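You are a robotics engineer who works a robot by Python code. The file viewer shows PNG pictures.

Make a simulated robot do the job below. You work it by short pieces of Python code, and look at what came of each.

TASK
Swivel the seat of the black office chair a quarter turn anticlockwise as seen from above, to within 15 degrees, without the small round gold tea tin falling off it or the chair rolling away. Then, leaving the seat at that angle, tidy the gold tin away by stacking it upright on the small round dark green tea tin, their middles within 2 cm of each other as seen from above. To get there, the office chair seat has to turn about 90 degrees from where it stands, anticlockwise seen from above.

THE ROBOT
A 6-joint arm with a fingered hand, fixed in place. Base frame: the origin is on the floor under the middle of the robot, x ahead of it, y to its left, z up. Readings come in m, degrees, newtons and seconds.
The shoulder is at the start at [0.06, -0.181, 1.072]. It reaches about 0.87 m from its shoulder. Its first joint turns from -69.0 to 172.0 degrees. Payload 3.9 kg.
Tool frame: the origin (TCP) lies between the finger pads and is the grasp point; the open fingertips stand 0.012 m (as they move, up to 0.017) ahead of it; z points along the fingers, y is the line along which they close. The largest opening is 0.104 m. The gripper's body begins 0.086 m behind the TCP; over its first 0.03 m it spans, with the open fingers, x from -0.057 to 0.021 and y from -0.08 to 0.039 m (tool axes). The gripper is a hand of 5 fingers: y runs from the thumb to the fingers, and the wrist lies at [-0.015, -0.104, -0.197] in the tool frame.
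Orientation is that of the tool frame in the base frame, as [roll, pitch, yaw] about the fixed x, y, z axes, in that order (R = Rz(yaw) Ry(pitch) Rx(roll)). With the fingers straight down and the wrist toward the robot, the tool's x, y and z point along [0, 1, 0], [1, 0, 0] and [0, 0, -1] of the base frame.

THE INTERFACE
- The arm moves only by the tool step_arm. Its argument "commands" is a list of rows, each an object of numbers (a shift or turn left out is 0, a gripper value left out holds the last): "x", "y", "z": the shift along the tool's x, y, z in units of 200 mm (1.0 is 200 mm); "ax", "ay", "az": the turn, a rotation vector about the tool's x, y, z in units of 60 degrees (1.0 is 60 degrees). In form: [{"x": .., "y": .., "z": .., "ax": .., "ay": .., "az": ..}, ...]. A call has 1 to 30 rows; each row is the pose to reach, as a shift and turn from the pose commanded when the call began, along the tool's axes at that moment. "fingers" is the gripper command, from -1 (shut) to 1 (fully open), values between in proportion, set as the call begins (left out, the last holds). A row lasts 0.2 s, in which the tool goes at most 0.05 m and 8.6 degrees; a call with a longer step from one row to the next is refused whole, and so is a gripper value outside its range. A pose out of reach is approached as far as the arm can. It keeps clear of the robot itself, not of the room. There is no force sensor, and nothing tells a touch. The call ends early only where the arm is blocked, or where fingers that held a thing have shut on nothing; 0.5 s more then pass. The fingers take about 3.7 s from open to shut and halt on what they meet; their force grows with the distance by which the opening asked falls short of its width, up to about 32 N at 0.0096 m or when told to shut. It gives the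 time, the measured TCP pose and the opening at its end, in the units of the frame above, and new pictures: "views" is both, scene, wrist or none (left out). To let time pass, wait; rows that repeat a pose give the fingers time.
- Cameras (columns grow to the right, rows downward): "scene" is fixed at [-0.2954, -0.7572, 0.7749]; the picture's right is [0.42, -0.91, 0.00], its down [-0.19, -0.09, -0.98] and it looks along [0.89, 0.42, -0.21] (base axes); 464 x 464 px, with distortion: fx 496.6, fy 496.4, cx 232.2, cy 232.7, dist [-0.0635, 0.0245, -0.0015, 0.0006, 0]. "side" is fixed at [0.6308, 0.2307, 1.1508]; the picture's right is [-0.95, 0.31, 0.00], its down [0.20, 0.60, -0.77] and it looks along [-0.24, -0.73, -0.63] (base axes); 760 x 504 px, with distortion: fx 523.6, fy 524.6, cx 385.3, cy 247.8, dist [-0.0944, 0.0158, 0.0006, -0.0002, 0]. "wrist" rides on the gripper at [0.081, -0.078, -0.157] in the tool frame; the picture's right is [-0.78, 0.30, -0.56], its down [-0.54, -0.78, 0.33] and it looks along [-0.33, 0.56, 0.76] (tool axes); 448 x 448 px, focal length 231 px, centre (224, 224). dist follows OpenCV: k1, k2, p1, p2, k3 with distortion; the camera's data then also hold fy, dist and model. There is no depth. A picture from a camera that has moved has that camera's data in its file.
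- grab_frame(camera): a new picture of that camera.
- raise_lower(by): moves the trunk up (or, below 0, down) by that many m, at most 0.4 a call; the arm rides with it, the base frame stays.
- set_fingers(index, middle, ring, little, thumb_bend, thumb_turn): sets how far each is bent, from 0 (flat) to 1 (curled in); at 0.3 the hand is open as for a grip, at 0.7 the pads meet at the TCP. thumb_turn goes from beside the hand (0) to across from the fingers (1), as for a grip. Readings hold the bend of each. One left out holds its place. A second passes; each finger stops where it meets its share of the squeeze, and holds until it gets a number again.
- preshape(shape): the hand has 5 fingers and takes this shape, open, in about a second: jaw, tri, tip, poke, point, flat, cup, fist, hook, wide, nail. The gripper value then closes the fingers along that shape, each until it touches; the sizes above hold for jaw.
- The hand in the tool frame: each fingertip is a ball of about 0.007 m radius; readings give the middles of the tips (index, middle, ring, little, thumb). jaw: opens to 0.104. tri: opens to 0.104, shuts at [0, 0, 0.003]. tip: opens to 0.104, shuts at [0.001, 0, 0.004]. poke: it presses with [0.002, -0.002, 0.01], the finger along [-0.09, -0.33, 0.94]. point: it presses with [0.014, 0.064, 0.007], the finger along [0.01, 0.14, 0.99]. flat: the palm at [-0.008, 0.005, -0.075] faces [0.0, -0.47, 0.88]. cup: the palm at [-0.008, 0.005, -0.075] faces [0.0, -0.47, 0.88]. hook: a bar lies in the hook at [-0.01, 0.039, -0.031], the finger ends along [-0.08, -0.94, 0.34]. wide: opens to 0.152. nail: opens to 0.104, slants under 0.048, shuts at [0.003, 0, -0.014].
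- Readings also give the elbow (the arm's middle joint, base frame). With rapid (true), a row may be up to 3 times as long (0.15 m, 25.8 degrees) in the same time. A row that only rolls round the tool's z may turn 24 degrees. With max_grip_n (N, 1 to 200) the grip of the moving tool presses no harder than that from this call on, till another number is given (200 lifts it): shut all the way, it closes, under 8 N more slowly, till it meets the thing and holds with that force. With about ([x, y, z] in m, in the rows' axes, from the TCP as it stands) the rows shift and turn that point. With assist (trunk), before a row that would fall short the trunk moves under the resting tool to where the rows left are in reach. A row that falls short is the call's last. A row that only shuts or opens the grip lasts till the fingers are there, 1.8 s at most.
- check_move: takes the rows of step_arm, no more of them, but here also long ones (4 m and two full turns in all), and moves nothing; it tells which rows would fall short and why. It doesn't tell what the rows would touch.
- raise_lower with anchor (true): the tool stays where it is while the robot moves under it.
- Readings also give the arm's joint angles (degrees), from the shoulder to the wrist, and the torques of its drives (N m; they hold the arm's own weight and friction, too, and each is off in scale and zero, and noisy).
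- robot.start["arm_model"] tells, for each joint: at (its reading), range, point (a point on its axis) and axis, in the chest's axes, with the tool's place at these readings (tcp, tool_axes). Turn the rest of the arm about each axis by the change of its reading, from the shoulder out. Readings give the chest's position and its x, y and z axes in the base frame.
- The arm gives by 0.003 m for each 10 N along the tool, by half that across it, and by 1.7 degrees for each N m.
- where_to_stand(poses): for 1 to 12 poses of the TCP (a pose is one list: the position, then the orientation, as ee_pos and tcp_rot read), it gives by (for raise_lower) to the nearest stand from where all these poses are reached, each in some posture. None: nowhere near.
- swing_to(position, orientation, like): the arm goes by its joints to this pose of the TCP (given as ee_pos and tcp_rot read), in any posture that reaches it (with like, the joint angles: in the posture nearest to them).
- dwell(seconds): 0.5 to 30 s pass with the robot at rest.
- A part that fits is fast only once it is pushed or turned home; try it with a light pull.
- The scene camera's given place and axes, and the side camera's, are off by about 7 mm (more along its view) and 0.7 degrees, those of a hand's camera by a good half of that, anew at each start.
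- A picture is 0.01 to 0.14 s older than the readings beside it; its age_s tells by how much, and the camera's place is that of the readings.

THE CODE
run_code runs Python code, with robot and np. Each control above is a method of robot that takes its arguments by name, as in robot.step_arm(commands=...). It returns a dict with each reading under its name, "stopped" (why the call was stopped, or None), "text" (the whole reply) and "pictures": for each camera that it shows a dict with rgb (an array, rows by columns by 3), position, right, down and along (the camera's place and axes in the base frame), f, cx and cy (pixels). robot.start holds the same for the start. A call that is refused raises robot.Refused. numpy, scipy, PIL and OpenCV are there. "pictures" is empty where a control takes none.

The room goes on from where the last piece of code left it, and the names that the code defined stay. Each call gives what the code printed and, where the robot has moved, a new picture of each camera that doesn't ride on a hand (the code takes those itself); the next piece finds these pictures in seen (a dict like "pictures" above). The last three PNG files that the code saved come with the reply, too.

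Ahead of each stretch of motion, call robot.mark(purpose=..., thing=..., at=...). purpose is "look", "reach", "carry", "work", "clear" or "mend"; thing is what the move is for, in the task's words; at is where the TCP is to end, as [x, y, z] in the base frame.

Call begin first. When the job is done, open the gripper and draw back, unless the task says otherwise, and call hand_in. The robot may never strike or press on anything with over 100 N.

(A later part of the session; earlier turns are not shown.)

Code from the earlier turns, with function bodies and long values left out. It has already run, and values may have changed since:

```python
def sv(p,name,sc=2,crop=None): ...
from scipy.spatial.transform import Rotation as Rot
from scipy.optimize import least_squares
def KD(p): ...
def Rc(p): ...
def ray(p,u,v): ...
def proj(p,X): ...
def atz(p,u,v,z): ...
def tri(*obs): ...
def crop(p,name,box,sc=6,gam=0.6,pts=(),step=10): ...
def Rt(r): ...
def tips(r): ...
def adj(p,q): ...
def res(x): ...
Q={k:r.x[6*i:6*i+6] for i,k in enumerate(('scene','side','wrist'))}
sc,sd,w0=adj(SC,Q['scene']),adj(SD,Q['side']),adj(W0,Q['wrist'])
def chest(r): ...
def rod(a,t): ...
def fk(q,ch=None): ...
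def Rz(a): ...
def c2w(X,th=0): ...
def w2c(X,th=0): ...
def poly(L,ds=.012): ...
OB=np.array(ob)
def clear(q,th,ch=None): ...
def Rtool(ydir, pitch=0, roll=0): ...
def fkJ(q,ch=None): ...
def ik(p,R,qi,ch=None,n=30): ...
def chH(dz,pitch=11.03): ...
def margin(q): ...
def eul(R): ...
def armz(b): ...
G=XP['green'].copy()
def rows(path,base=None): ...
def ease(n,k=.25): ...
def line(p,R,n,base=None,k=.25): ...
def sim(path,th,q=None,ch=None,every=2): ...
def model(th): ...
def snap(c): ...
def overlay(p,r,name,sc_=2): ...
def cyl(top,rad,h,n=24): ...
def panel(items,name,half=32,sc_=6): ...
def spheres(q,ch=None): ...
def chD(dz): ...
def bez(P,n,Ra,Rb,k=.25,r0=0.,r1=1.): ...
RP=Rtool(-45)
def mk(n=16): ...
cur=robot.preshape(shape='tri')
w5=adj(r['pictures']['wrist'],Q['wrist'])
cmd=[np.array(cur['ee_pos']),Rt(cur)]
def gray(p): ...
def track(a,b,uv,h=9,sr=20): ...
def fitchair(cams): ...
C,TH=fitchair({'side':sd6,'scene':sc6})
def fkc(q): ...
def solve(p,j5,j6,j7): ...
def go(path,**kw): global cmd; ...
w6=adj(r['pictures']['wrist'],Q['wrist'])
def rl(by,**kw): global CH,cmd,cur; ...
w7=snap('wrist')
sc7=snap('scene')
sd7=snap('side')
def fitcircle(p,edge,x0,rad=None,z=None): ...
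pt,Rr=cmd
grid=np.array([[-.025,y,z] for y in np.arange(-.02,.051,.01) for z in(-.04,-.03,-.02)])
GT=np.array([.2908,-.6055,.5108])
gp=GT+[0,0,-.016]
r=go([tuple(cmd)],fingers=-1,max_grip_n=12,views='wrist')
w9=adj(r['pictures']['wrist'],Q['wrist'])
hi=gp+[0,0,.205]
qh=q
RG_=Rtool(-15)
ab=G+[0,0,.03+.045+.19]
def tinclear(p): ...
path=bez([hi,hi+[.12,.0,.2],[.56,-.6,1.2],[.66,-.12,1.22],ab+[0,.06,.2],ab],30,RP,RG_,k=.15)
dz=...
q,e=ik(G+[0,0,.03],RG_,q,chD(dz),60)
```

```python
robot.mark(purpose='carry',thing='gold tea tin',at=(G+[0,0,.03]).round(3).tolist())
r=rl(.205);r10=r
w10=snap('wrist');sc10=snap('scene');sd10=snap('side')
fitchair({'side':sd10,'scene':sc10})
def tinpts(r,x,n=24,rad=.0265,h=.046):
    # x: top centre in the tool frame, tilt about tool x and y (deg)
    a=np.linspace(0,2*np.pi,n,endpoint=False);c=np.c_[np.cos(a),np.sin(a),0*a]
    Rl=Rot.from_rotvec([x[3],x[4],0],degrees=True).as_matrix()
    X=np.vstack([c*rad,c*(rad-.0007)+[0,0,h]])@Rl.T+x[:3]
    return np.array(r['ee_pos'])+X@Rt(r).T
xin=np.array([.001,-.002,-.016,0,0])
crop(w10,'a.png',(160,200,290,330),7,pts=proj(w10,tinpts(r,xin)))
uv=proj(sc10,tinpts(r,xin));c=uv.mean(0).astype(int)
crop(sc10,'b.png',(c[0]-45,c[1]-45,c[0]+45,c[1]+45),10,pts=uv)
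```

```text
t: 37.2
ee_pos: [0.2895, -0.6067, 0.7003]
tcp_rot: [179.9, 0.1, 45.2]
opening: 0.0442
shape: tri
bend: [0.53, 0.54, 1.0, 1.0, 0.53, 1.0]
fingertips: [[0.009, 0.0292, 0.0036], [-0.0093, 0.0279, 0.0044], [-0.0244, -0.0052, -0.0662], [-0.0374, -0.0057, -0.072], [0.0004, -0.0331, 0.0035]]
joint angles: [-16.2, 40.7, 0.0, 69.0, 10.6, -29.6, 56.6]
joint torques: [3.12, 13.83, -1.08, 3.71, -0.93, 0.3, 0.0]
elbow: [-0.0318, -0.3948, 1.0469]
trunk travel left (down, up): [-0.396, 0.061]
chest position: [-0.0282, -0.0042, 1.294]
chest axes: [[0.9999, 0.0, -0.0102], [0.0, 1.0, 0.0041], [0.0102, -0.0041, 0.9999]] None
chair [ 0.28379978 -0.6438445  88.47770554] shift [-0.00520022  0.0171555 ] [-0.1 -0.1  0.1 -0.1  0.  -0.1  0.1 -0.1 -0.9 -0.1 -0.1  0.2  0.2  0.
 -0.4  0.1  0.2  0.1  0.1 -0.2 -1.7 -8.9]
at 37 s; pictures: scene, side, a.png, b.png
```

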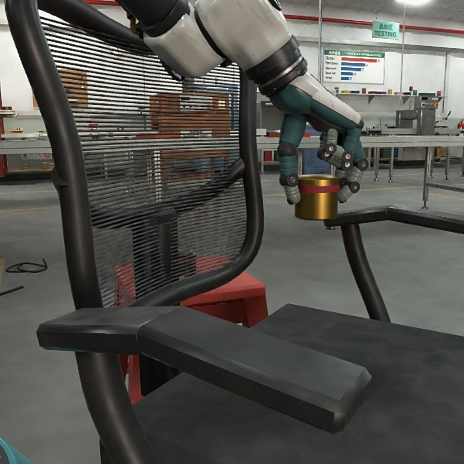

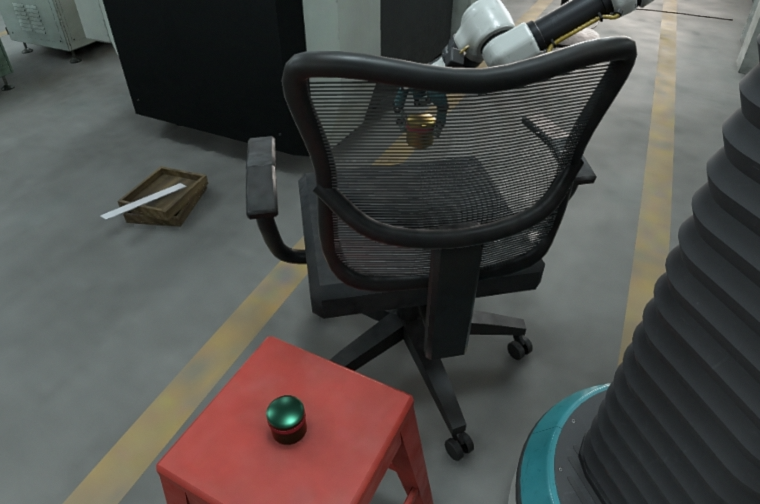

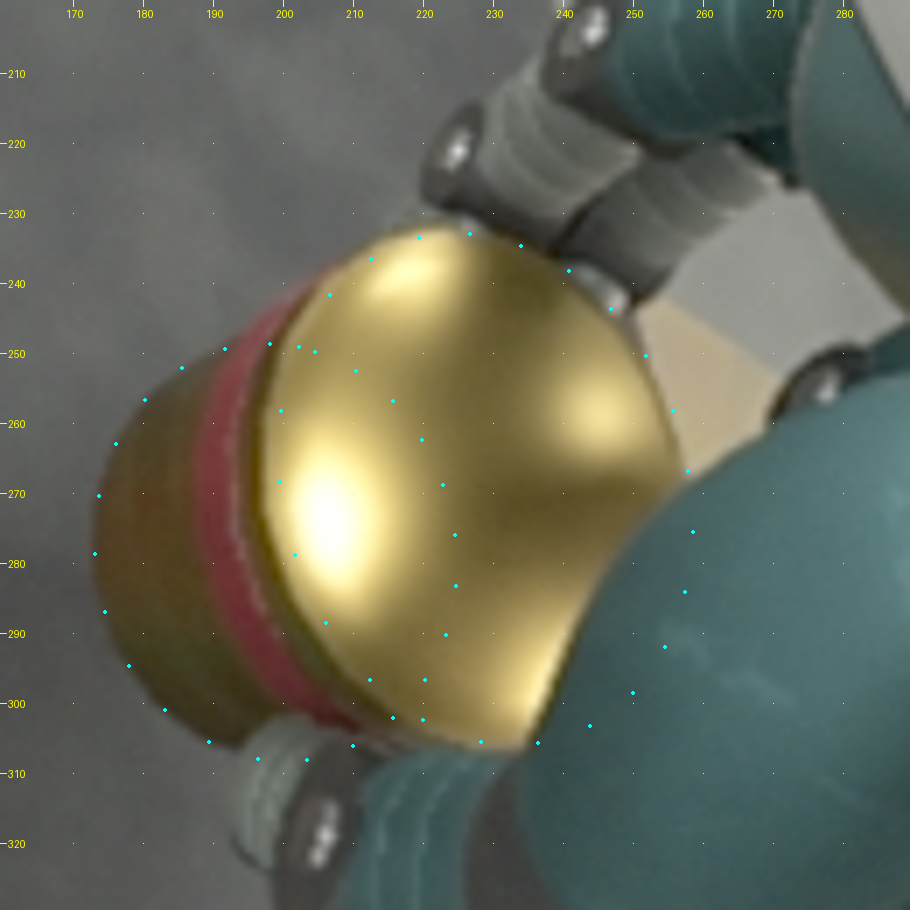

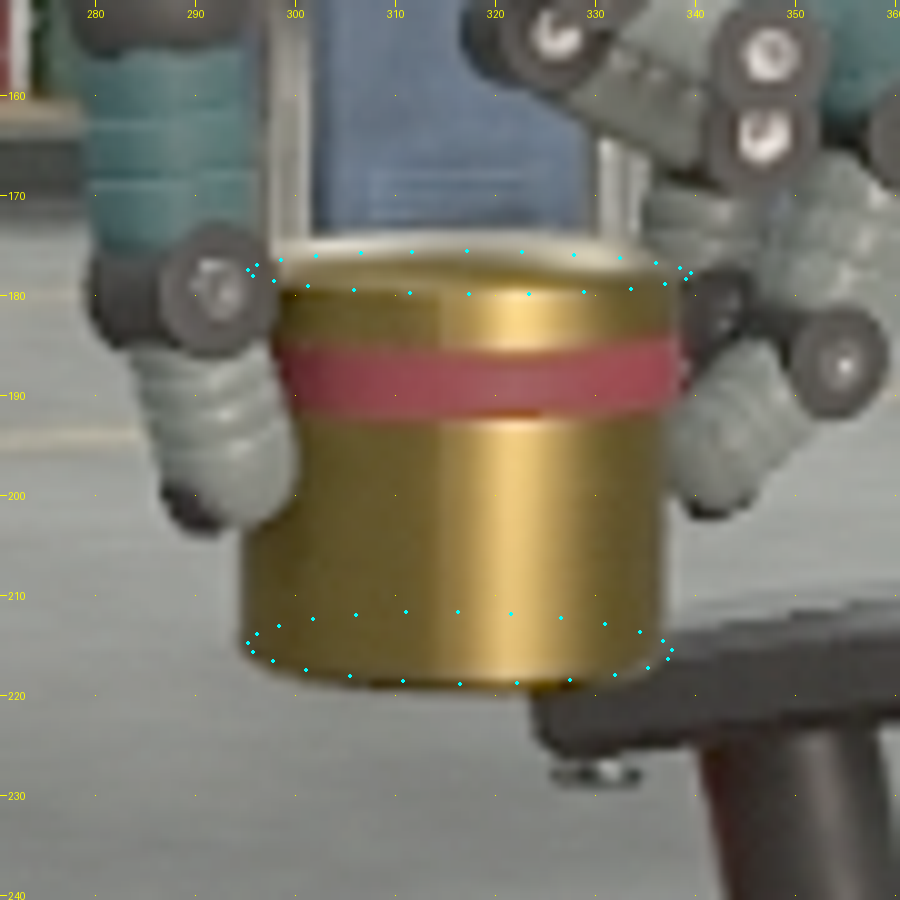

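```python
off=np.array([.001,-.002,0])
ab=G+[0,0,.0305+.045+.185]-RG_@off
hi=cmd[0]
path=bez([hi,hi+[.12,.0,.2],[.56,-.6,1.19],[.66,-.14,1.2],ab+[0,.04,.2],ab],30,cmd[1],RG_,k=.15)
q=sim(path,TH,every=4);print(min(float(tinclear(p)) for p,_ in path))
ck=robot.check_move(commands=rows(path))['text'];print(ck)
assert ck.startswith('every row')
r=go(path,views='wrist');r11=r
w11=adj(r['pictures']['wrist'],Q['wrist'])
crop(w11,'a.png',(60,160,320,400),4,pts=proj(w11,np.vstack([tinpts(r,xin),cyl(G,.0265,.046)])),step=20)
q=np.array(r['joint angles'])
for dz in np.linspace(.21,.025,5):
    q,e=ik(ab+[0,0,dz-.21],RG_,q,chD(dz),60);print(round(dz,3),q.round(0),round(e,4),clear(q,TH,chD(dz)))
```

```text
0 [ 0.292 -0.607  0.704] [-15.  41.   0.  68.  12. -30.  55.] 0.0 (np.float64(0.06), 3, 0)
4 [ 0.345 -0.603  0.795] [-17.  51.   0.  83.  21. -42.  55.] 0.0 (np.float64(0.077), 3, 0)
8 [ 0.426 -0.572  0.927] [ -5.  59.   0.  96.  32. -61.  49.] 0.0 (np.float64(0.139), 3, 0)
12 [ 0.508 -0.492  1.035] [ 26.  40.   0.  97.  21. -90.  32.] 0.0 (np.float64(0.071), 6, 0)
16 [ 0.581 -0.363  1.084] [ 44.  14.   0.  90.  -3. -99.  20.] 0.0 (np.float64(0.107), 6, 0)
20 [ 0.629 -0.233  1.021] [ 44.  -5.   0.  78. -18. -86.  20.] 0.0 (np.float64(0.148), 6, 0)
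24 [ 0.64  -0.198  0.871] [ 37.  -7.   0.  60. -20. -62.  25.] 0.0 (np.float64(0.133), 6, 0)
28 [ 0.639 -0.213  0.766] [ 40.  -4.   0.  34. -21. -40.  28.] 0.0 (np.float64(0.099), 3, 0)
29 [ 0.639 -0.214  0.762] [ 40.  -4.   0.  33. -21. -38.  29.] 0.0 (np.float64(0.097), 3, 0)
0.082
every row is in reach
fingertips at the last pose, as now bent (base frame): [[0.67, -0.212, 0.757], [0.664, -0.229, 0.757], [0.628, -0.236, 0.826], [0.624, -0.248, 0.832], [0.608, -0.205, 0.758]]
t: 43.6
ee_pos: [0.6405, -0.2157, 0.7616]
tcp_rot: [-179.7, -0.2, 74.8]
opening: 0.0436
shape: tri
bend: [0.53, 0.54, 1.0, 1.0, 0.53, 1.0]
fingertips: [[0.009, 0.0292, 0.0036], [-0.0093, 0.0279, 0.0044], [-0.0244, -0.0052, -0.0662], [-0.0374, -0.0057, -0.072], [0.0004, -0.0331, 0.0035]]
joint angles: [39.9, -3.7, 0.0, 34.2, -20.3, -39.4, 28.5]
joint torques: [19.06, 0.75, -0.62, 6.87, -1.07, 0.73, 0.02]
elbow: [0.2457, -0.1593, 1.0567]
joints allow a turn about the tool's z of: [30.0, -40.0]
trunk travel left (down, up): [-0.396, 0.061]
chest position: [-0.0246, -0.0017, 1.2945]
chest axes: [[0.9999, 0.0, -0.0123], [0.0, 1.0, 0.0019], [0.0123, -0.0019, 0.9999]]
stopped None err [ 0.0017 -0.0022 -0.0002] [ 0.27  0.24 -0.2 ]
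0.21 [ 41.  -4.   0.  31. -21. -37.  29.] 0.0 (np.float64(0.097), 3, 0)
0.164 [ 39.  -4.   0.  39. -19. -41.  27.] 0.0001 (np.float64(0.091), 3, 0)
0.118 [ 38.  -4.   0.  46. -19. -45.  25.] 0.0 (np.float64(0.074), 6, 0)
0.071 [ 37.  -4.   0.  52. -18. -47.  24.] 0.0 (np.float64(0.078), 6, 0)
0.025 [ 37.  -5.   0.  57. -18. -49.  23.] 0.0 (np.float64(0.085), 0, 0)
at 44 s; pictures: scene, side, a.png
```

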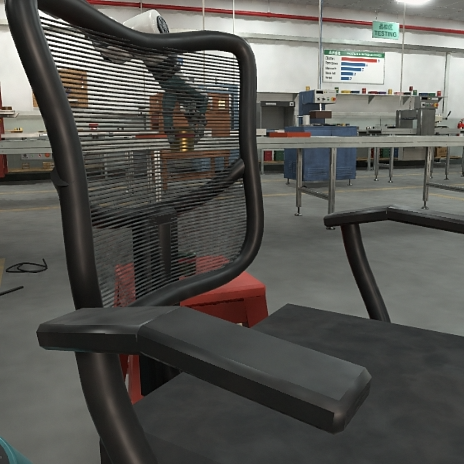

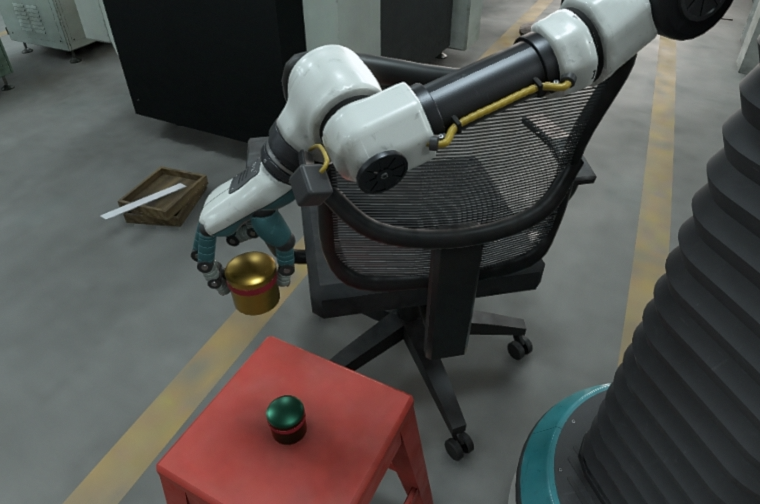

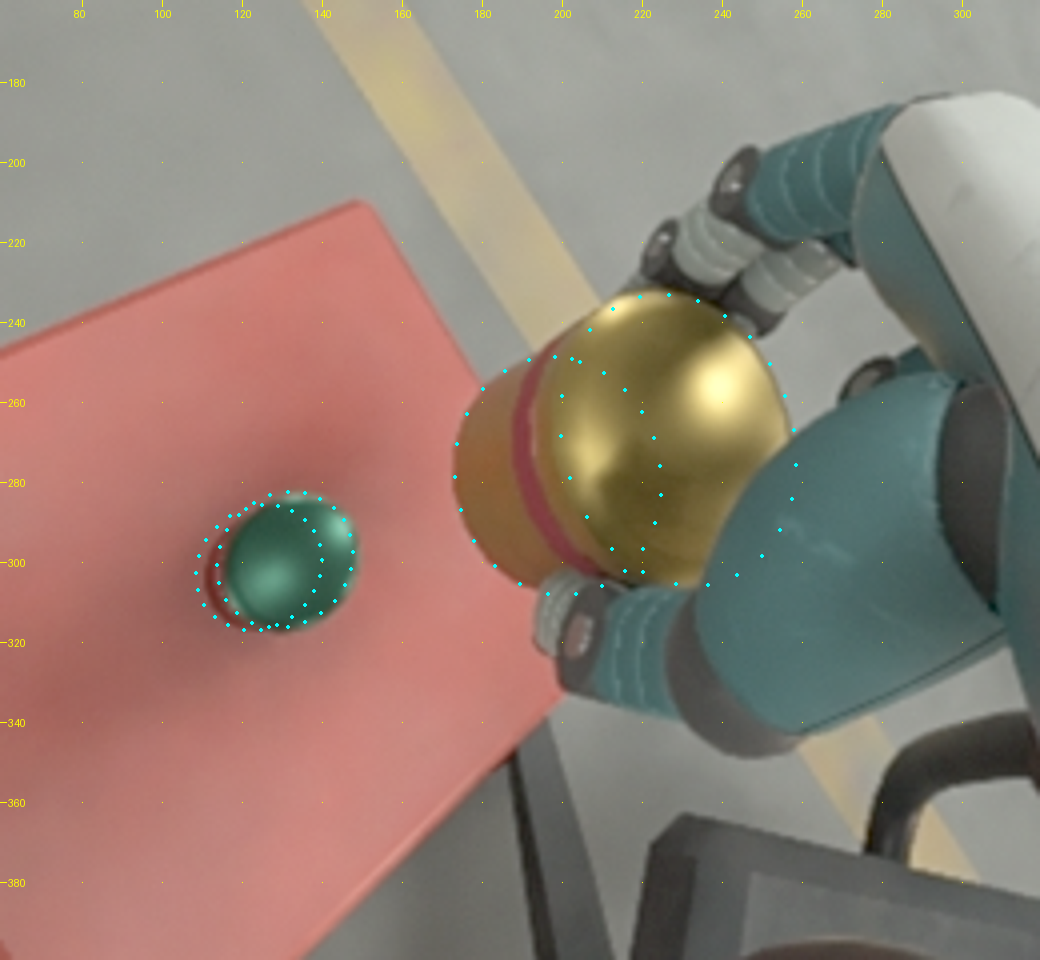

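```python
sd11=adj(seen['side'],Q['side'])
r=rl(-.19);r12=r
w12=snap('wrist');sd12=snap('side');sc12=snap('scene')
X=np.vstack([tinpts(r,xin),cyl(G,.0265,.046)])
crop(w12,'a.png',(120,210,280,340),6,pts=proj(w12,X))
crop(sd12,'b.png',(230,340,330,455),9,pts=proj(sd12,X))
crop(sd11,'c.png',(190,230,300,330),9,pts=proj(sd11,np.vstack([tinpts(r11,xin),tips(r11)])))
```

```text
t: 46.6
ee_pos: [0.6399, -0.2127, 0.5722]
tcp_rot: [-179.6, -0.1, 74.7]
opening: 0.0436
shape: tri
bend: [0.53, 0.54, 1.0, 1.0, 0.53, 1.0]
fingertips: [[0.009, 0.0292, 0.0036], [-0.0093, 0.0279, 0.0044], [-0.0244, -0.0052, -0.0662], [-0.0374, -0.0057, -0.072], [0.0004, -0.0331, 0.0035]]
joint angles: [37.0, -4.6, 0.0, 57.1, -17.8, -50.2, 23.2]
joint torques: [16.98, 0.61, -0.9, 7.29, -1.0, 0.76, 0.02]
elbow: [0.2329, -0.1537, 0.8168]
trunk travel left (down, up): [-0.206, 0.251]
chest position: [0.0158, -0.0016, 1.1009]
chest axes: [[0.9861, 0.0003, -0.1662], [0.0, 1.0, 0.0018], [0.1662, -0.0018, 0.9861]] None
at 47 s; pictures: scene, side, a.png, b.png, c.png
```

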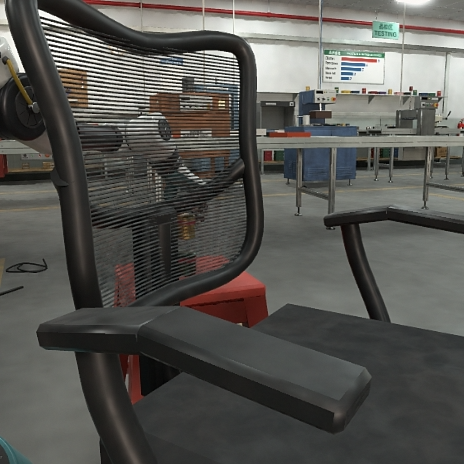

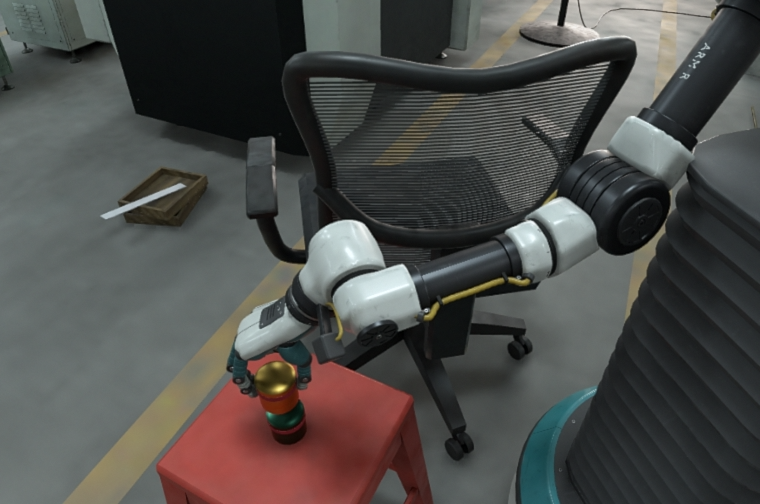

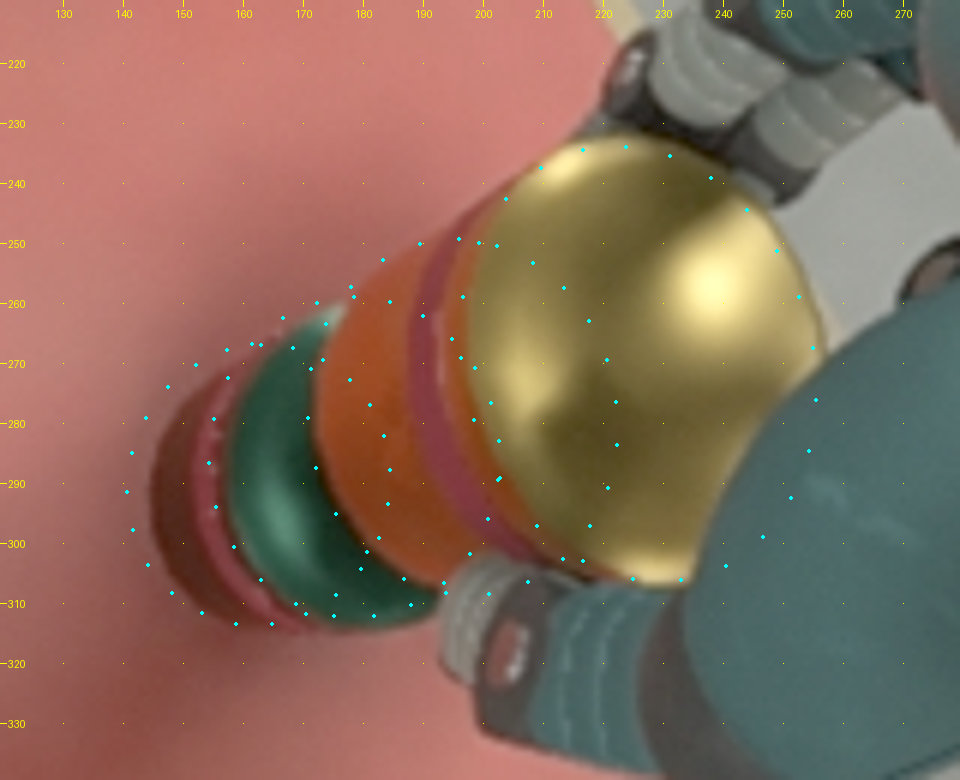

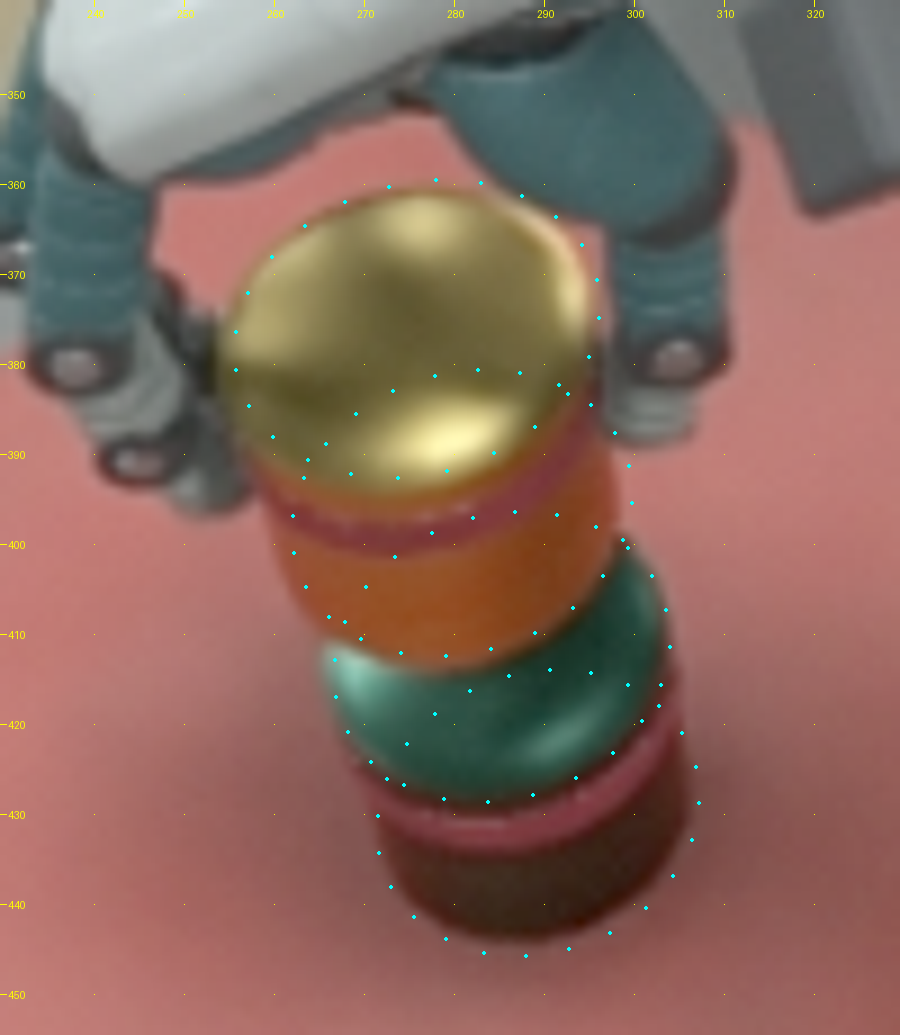

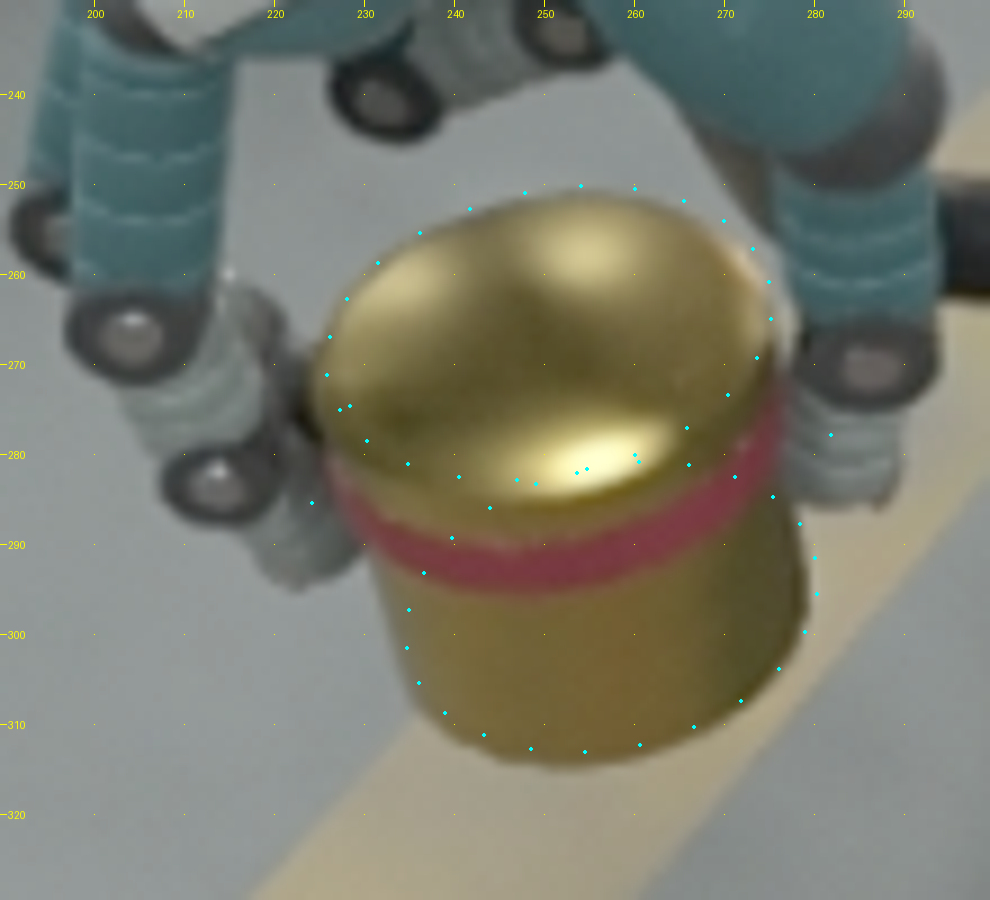

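```python
def fit2(obs,x0):
    f=lambda x:[np.linalg.norm(atz(p,*e,x[2])[:2]-x[:2])-x[3] for p,E in obs for e in E]
    r=least_squares(f,[*x0,.0265],x_scale=.01);return r.x.round(4),np.abs(r.fun).max().round(4)
gold=fit2([(w12,[(197.5,266),(205,241.5),(222,231.8),(243,240.5),(257,267),(229,306.8),(205,292)]),(sd12,[(254.2,380),(277,360.8),(294.6,375),(272,394.2),(259.5,367.5),(290,364.5),(289,387)])],[.64,-.21,.588])
green=fit2([(w12,[(157.3,288),(163,270),(176,260.2),(163,306),(180,314.5),(191,311)]),(sd,[(266.2,413),(287,395),(303.7,410),(283,428.3),(271.5,401),(298.5,399),(298.5,421.5),(271,424)])],G)
print(gold,green)
print(tri((w11,132.5,300.3),(sd,285,411.7),(sc,184,253.5)))
print(tri((w0,152.5,163),(sd,285,411.7),(sc,184,253.5)))
gb=fit2([(w12,[(172,278),(177,260),(176.5,294),(188,305)]),(sd12,[(279,414),(268,410.5),(291,409.5),(298,398)])],[.64,-.21,.54]);print('gold bottom',gb)
gb2=fit2([(w12,[(144.5,291),(149,277),(149,306),(158,313)]),(sd12,[(287,444),(276,440),(299,439.5),(305.5,429)])],[.64,-.21,.455]);print('green bottom',gb2)
```

```text
(array([ 0.6405, -0.213 ,  0.5855,  0.0271]), np.float64(0.0019)) (array([ 0.6374, -0.2171,  0.4964,  0.0273]), np.float64(0.0007))
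(array([ 0.6363, -0.2134,  0.5012]), [0.0012, 0.0011, 0.0006])
(array([ 0.6373, -0.2122,  0.5013]), [0.0005, 0.0005, 0.0003])
gold bottom (array([ 0.6395, -0.2136,  0.5342,  0.0245]), np.float64(0.0005))
green bottom (array([ 0.6375, -0.2163,  0.4533,  0.0261]), np.float64(0.0008))
at 47 s; pictures: none, as the robot has not moved
```

```python
tgt=cmd[0]+[-.0028,-.003,-.0432]
robot.mark(purpose='carry',thing='gold tea tin',at=tgt.round(3).tolist())
us=[.14,.38,.62,.8,.91,.97,1]
r=go([(cmd[0]+(tgt-cmd[0])*np.array([min(1,u*1.4),min(1,u*1.4),u]),cmd[1]) for u in us],views='wrist');r13=r
w13=adj(r['pictures']['wrist'],Q['wrist']);sd13=snap('side')
crop(w13,'a.png',(120,210,280,340),6)
crop(sd13,'b.png',(230,350,330,455),9,pts=proj(sd13,np.vstack([cyl(green[0][:3]+[0,0,.0465],.027,0)])))
```

```text
t: 48.1
ee_pos: [0.6395, -0.2149, 0.5326]
tcp_rot: [180.0, 0.0, 74.8]
opening: 0.0436
shape: tri
bend: [0.53, 0.57, 1.0, 1.0, 0.52, 1.0]
fingertips: [[0.009, 0.0292, 0.0036], [-0.0087, 0.0244, 0.003], [-0.0243, -0.0037, -0.0648], [-0.0374, -0.0057, -0.072], [-0.0013, -0.0316, 0.0029]]
joint angles: [38.9, -3.8, 0.0, 45.5, -20.0, -40.4, 27.3]
joint torques: [13.15, -0.74, -0.8, 4.71, -0.58, 0.39, 0.01]
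elbow: [0.2399, -0.1588, 0.8205]
joints allow a turn about the tool's z of: [40.0, -50.0]
trunk travel left (down, up): [-0.206, 0.251]
chest position: [0.0154, -0.0015, 1.1009]
chest axes: [[0.9862, 0.0002, -0.1657], [0.0, 1.0, 0.0017], [0.1657, -0.0017, 0.9862]]
stopped None err [0.0024 0.0008 0.0036] [-0.2  -0.36  0.1 ]
at 48 s; pictures: scene, side, a.png, b.png
```

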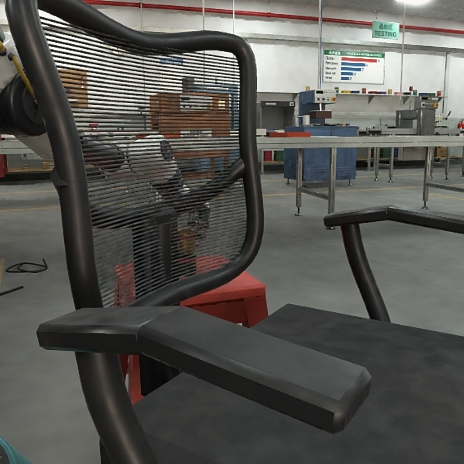

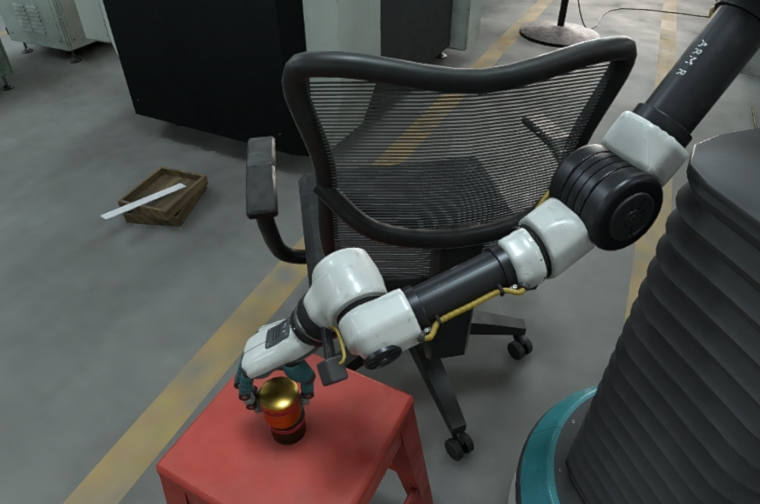

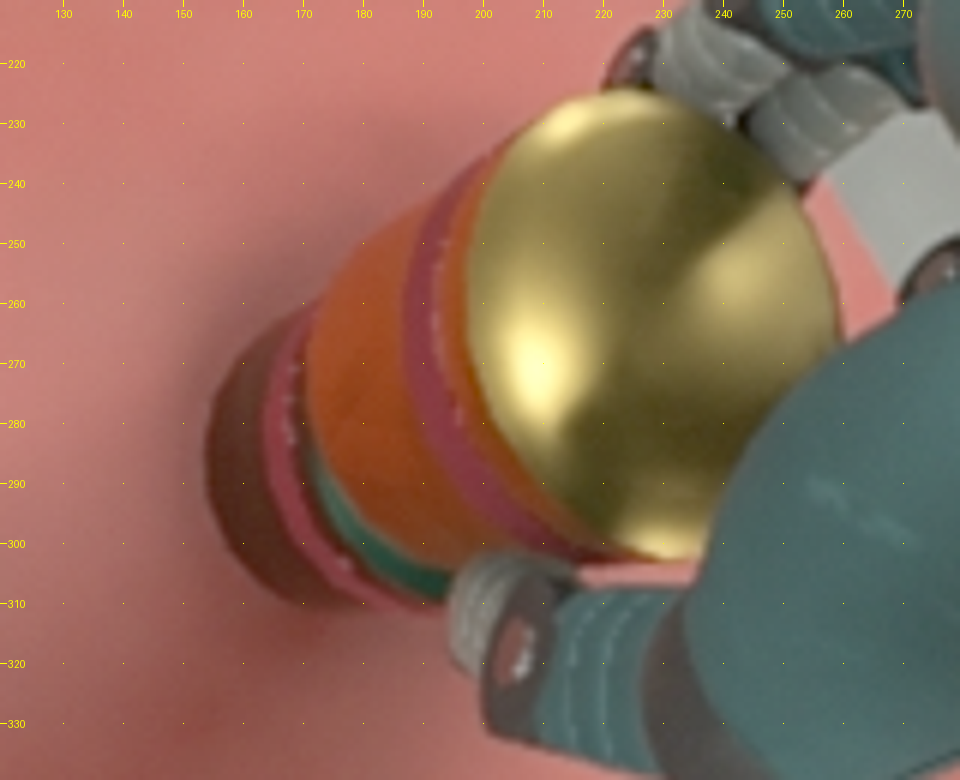

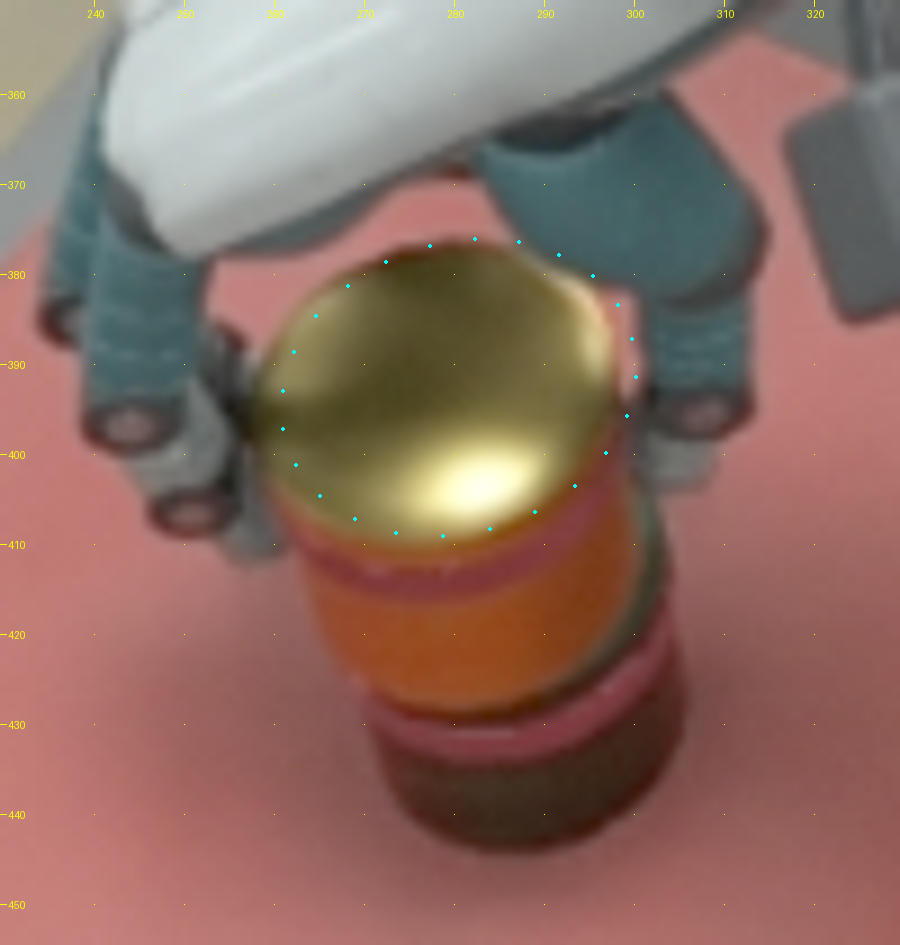

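```python
end=cmd[0]+[-.02,.01,.14]
robot.mark(purpose='clear',thing='gold tea tin',at=end.round(3).tolist())
p0=cmd[0].copy()
r=go([(p0+[0,0,z],cmd[1]) for z in(.002,.003,.0035,.004,.0045)],fingers=.8)
assert r['opening']>.075
path=bez([cmd[0],cmd[0]+[0,0,.09],end],8,cmd[1],cmd[1],k=.3);sim(path,TH,every=4)
r=go(path,views='wrist')
wE=adj(r['pictures']['wrist'],Q['wrist']);sdE=snap('side');scE=snap('scene')
fitchair({'side':sdE,'scene':scE})
crop(wE,'a.png',(100,230,230,350),7)
crop(sdE,'b.png',(230,350,330,455),9,pts=proj(sdE,np.vstack([cyl(green[0][:3]+[0,0,.0465],.027,0)])))
```

```text
t: 50.3
ee_pos: [0.6372, -0.2167, 0.5326]
tcp_rot: [-179.7, -0.1, 74.8]
opening: 0.0938
shape: tri
bend: [0.34, 0.34, 0.95, 0.96, 0.34, 0.98]
fingertips: [[0.009, 0.054, 0.0038], [-0.0089, 0.0536, 0.0045], [-0.0251, -0.0076, -0.0565], [-0.0368, -0.0077, -0.0616], [-0.0005, -0.0554, 0.0021]]
joint angles: [38.1, -3.8, 0.0, 47.0, -19.6, -41.4, 26.7]
joint torques: [15.91, 0.27, -1.03, 6.77, -0.99, 0.63, -0.04]
elbow: [0.2379, -0.1586, 0.8174]
joints allow a turn about the tool's z of: [40.0, -60.0]
trunk travel left (down, up): [-0.206, 0.251]
chest position: [0.0161, -0.0017, 1.1008]
chest axes: [[0.9861, 0.0003, -0.1664], [0.0, 1.0, 0.0019], [0.1664, -0.0018, 0.986]]
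stopped None err [ 0.0001 -0.001  -0.0009] [-0.03 -0.1   0.1 ]
0 [ 0.637 -0.216  0.539] [ 38.  -4.   0.  48. -19. -42.  26.] 0.0001 (np.float64(0.085), 0, 0)
4 [ 0.63  -0.212  0.627] [ 35.  -5.   0.  71. -16. -61.  19.] 0.0 (np.float64(0.089), 0, 0)
7 [ 0.617 -0.206  0.669] [ 33.  -7.   0.  81. -16. -70.  17.] 0.0001 (np.float64(0.094), 0, 0)
t: 52.4
ee_pos: [0.6162, -0.2056, 0.6686]
tcp_rot: [-179.7, -0.2, 74.8]
opening: 0.0938
shape: tri
bend: [0.34, 0.34, 0.95, 0.96, 0.34, 0.98]
fingertips: [[0.009, 0.054, 0.0038], [-0.0089, 0.0536, 0.0045], [-0.0251, -0.0076, -0.0565], [-0.0361, -0.0081, -0.0619], [-0.0005, -0.0554, 0.0021]]
joint angles: [33.1, -7.1, 0.0, 81.7, -17.0, -69.9, 16.7]
joint torques: [14.72, -0.84, -0.94, 7.32, -1.02, 0.6, -0.03]
elbow: [0.2158, -0.1412, 0.8065]
joints allow a turn about the tool's z of: [90.0, -110.0]
trunk travel left (down, up): [-0.206, 0.251]
chest position: [0.016, -0.0016, 1.1008]
chest axes: [[0.9861, 0.0003, -0.1664], [0.0, 1.0, 0.0018], [0.1664, -0.0018, 0.9861]]
stopped None err [-0.0009  0.0001 -0.0004] [ 0.07 -0.12  0.1 ]
chair [ 0.28395463 -0.64364262 88.50819303] shift [-0.00504537  0.01735738] [-0.1  0.1  0.1 -0.  -0.1  0.   0.1  0.   0.2 -0.6  0.2  0.1 -0.3 -0.1
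  0.2  0.  -0.1  0.   0.2  0.2]
at 52 s; pictures: scene, side, a.png, b.png
```

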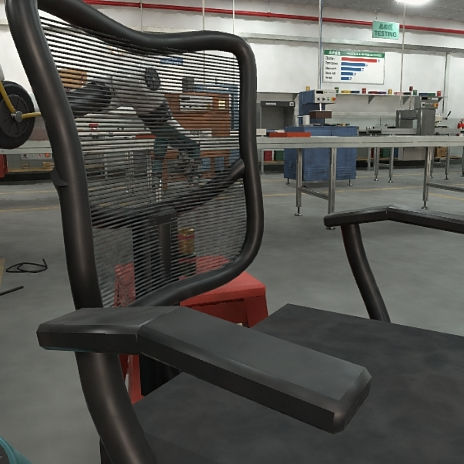

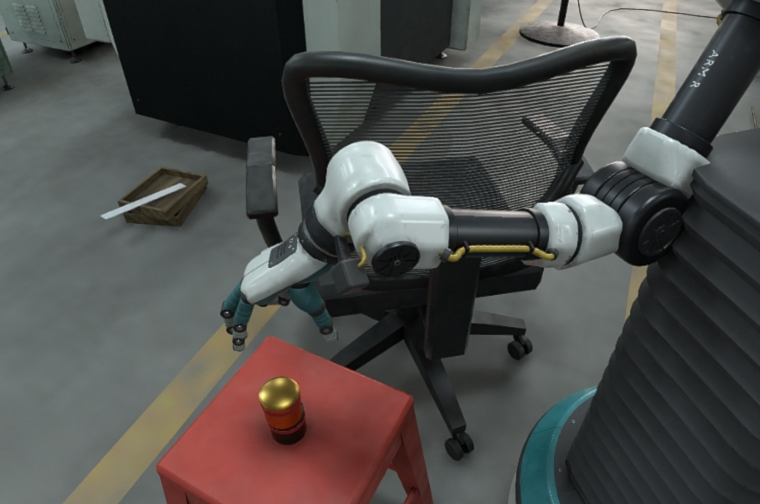

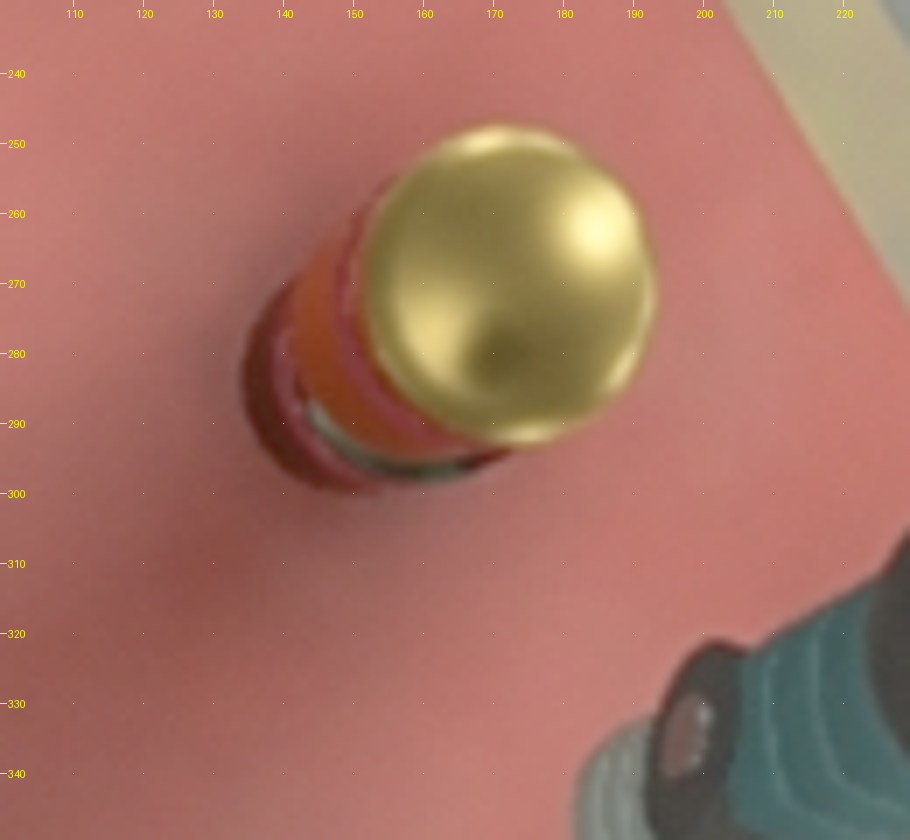

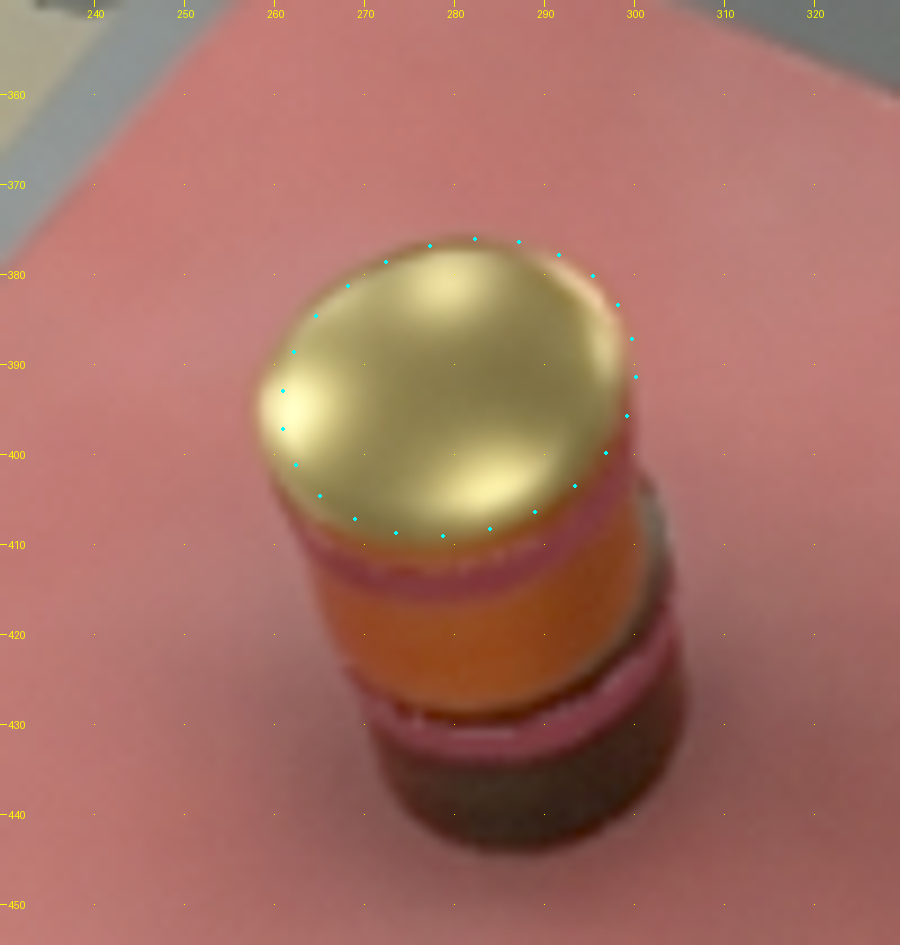

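Request:
hand_in()

```text
Handed in.
```

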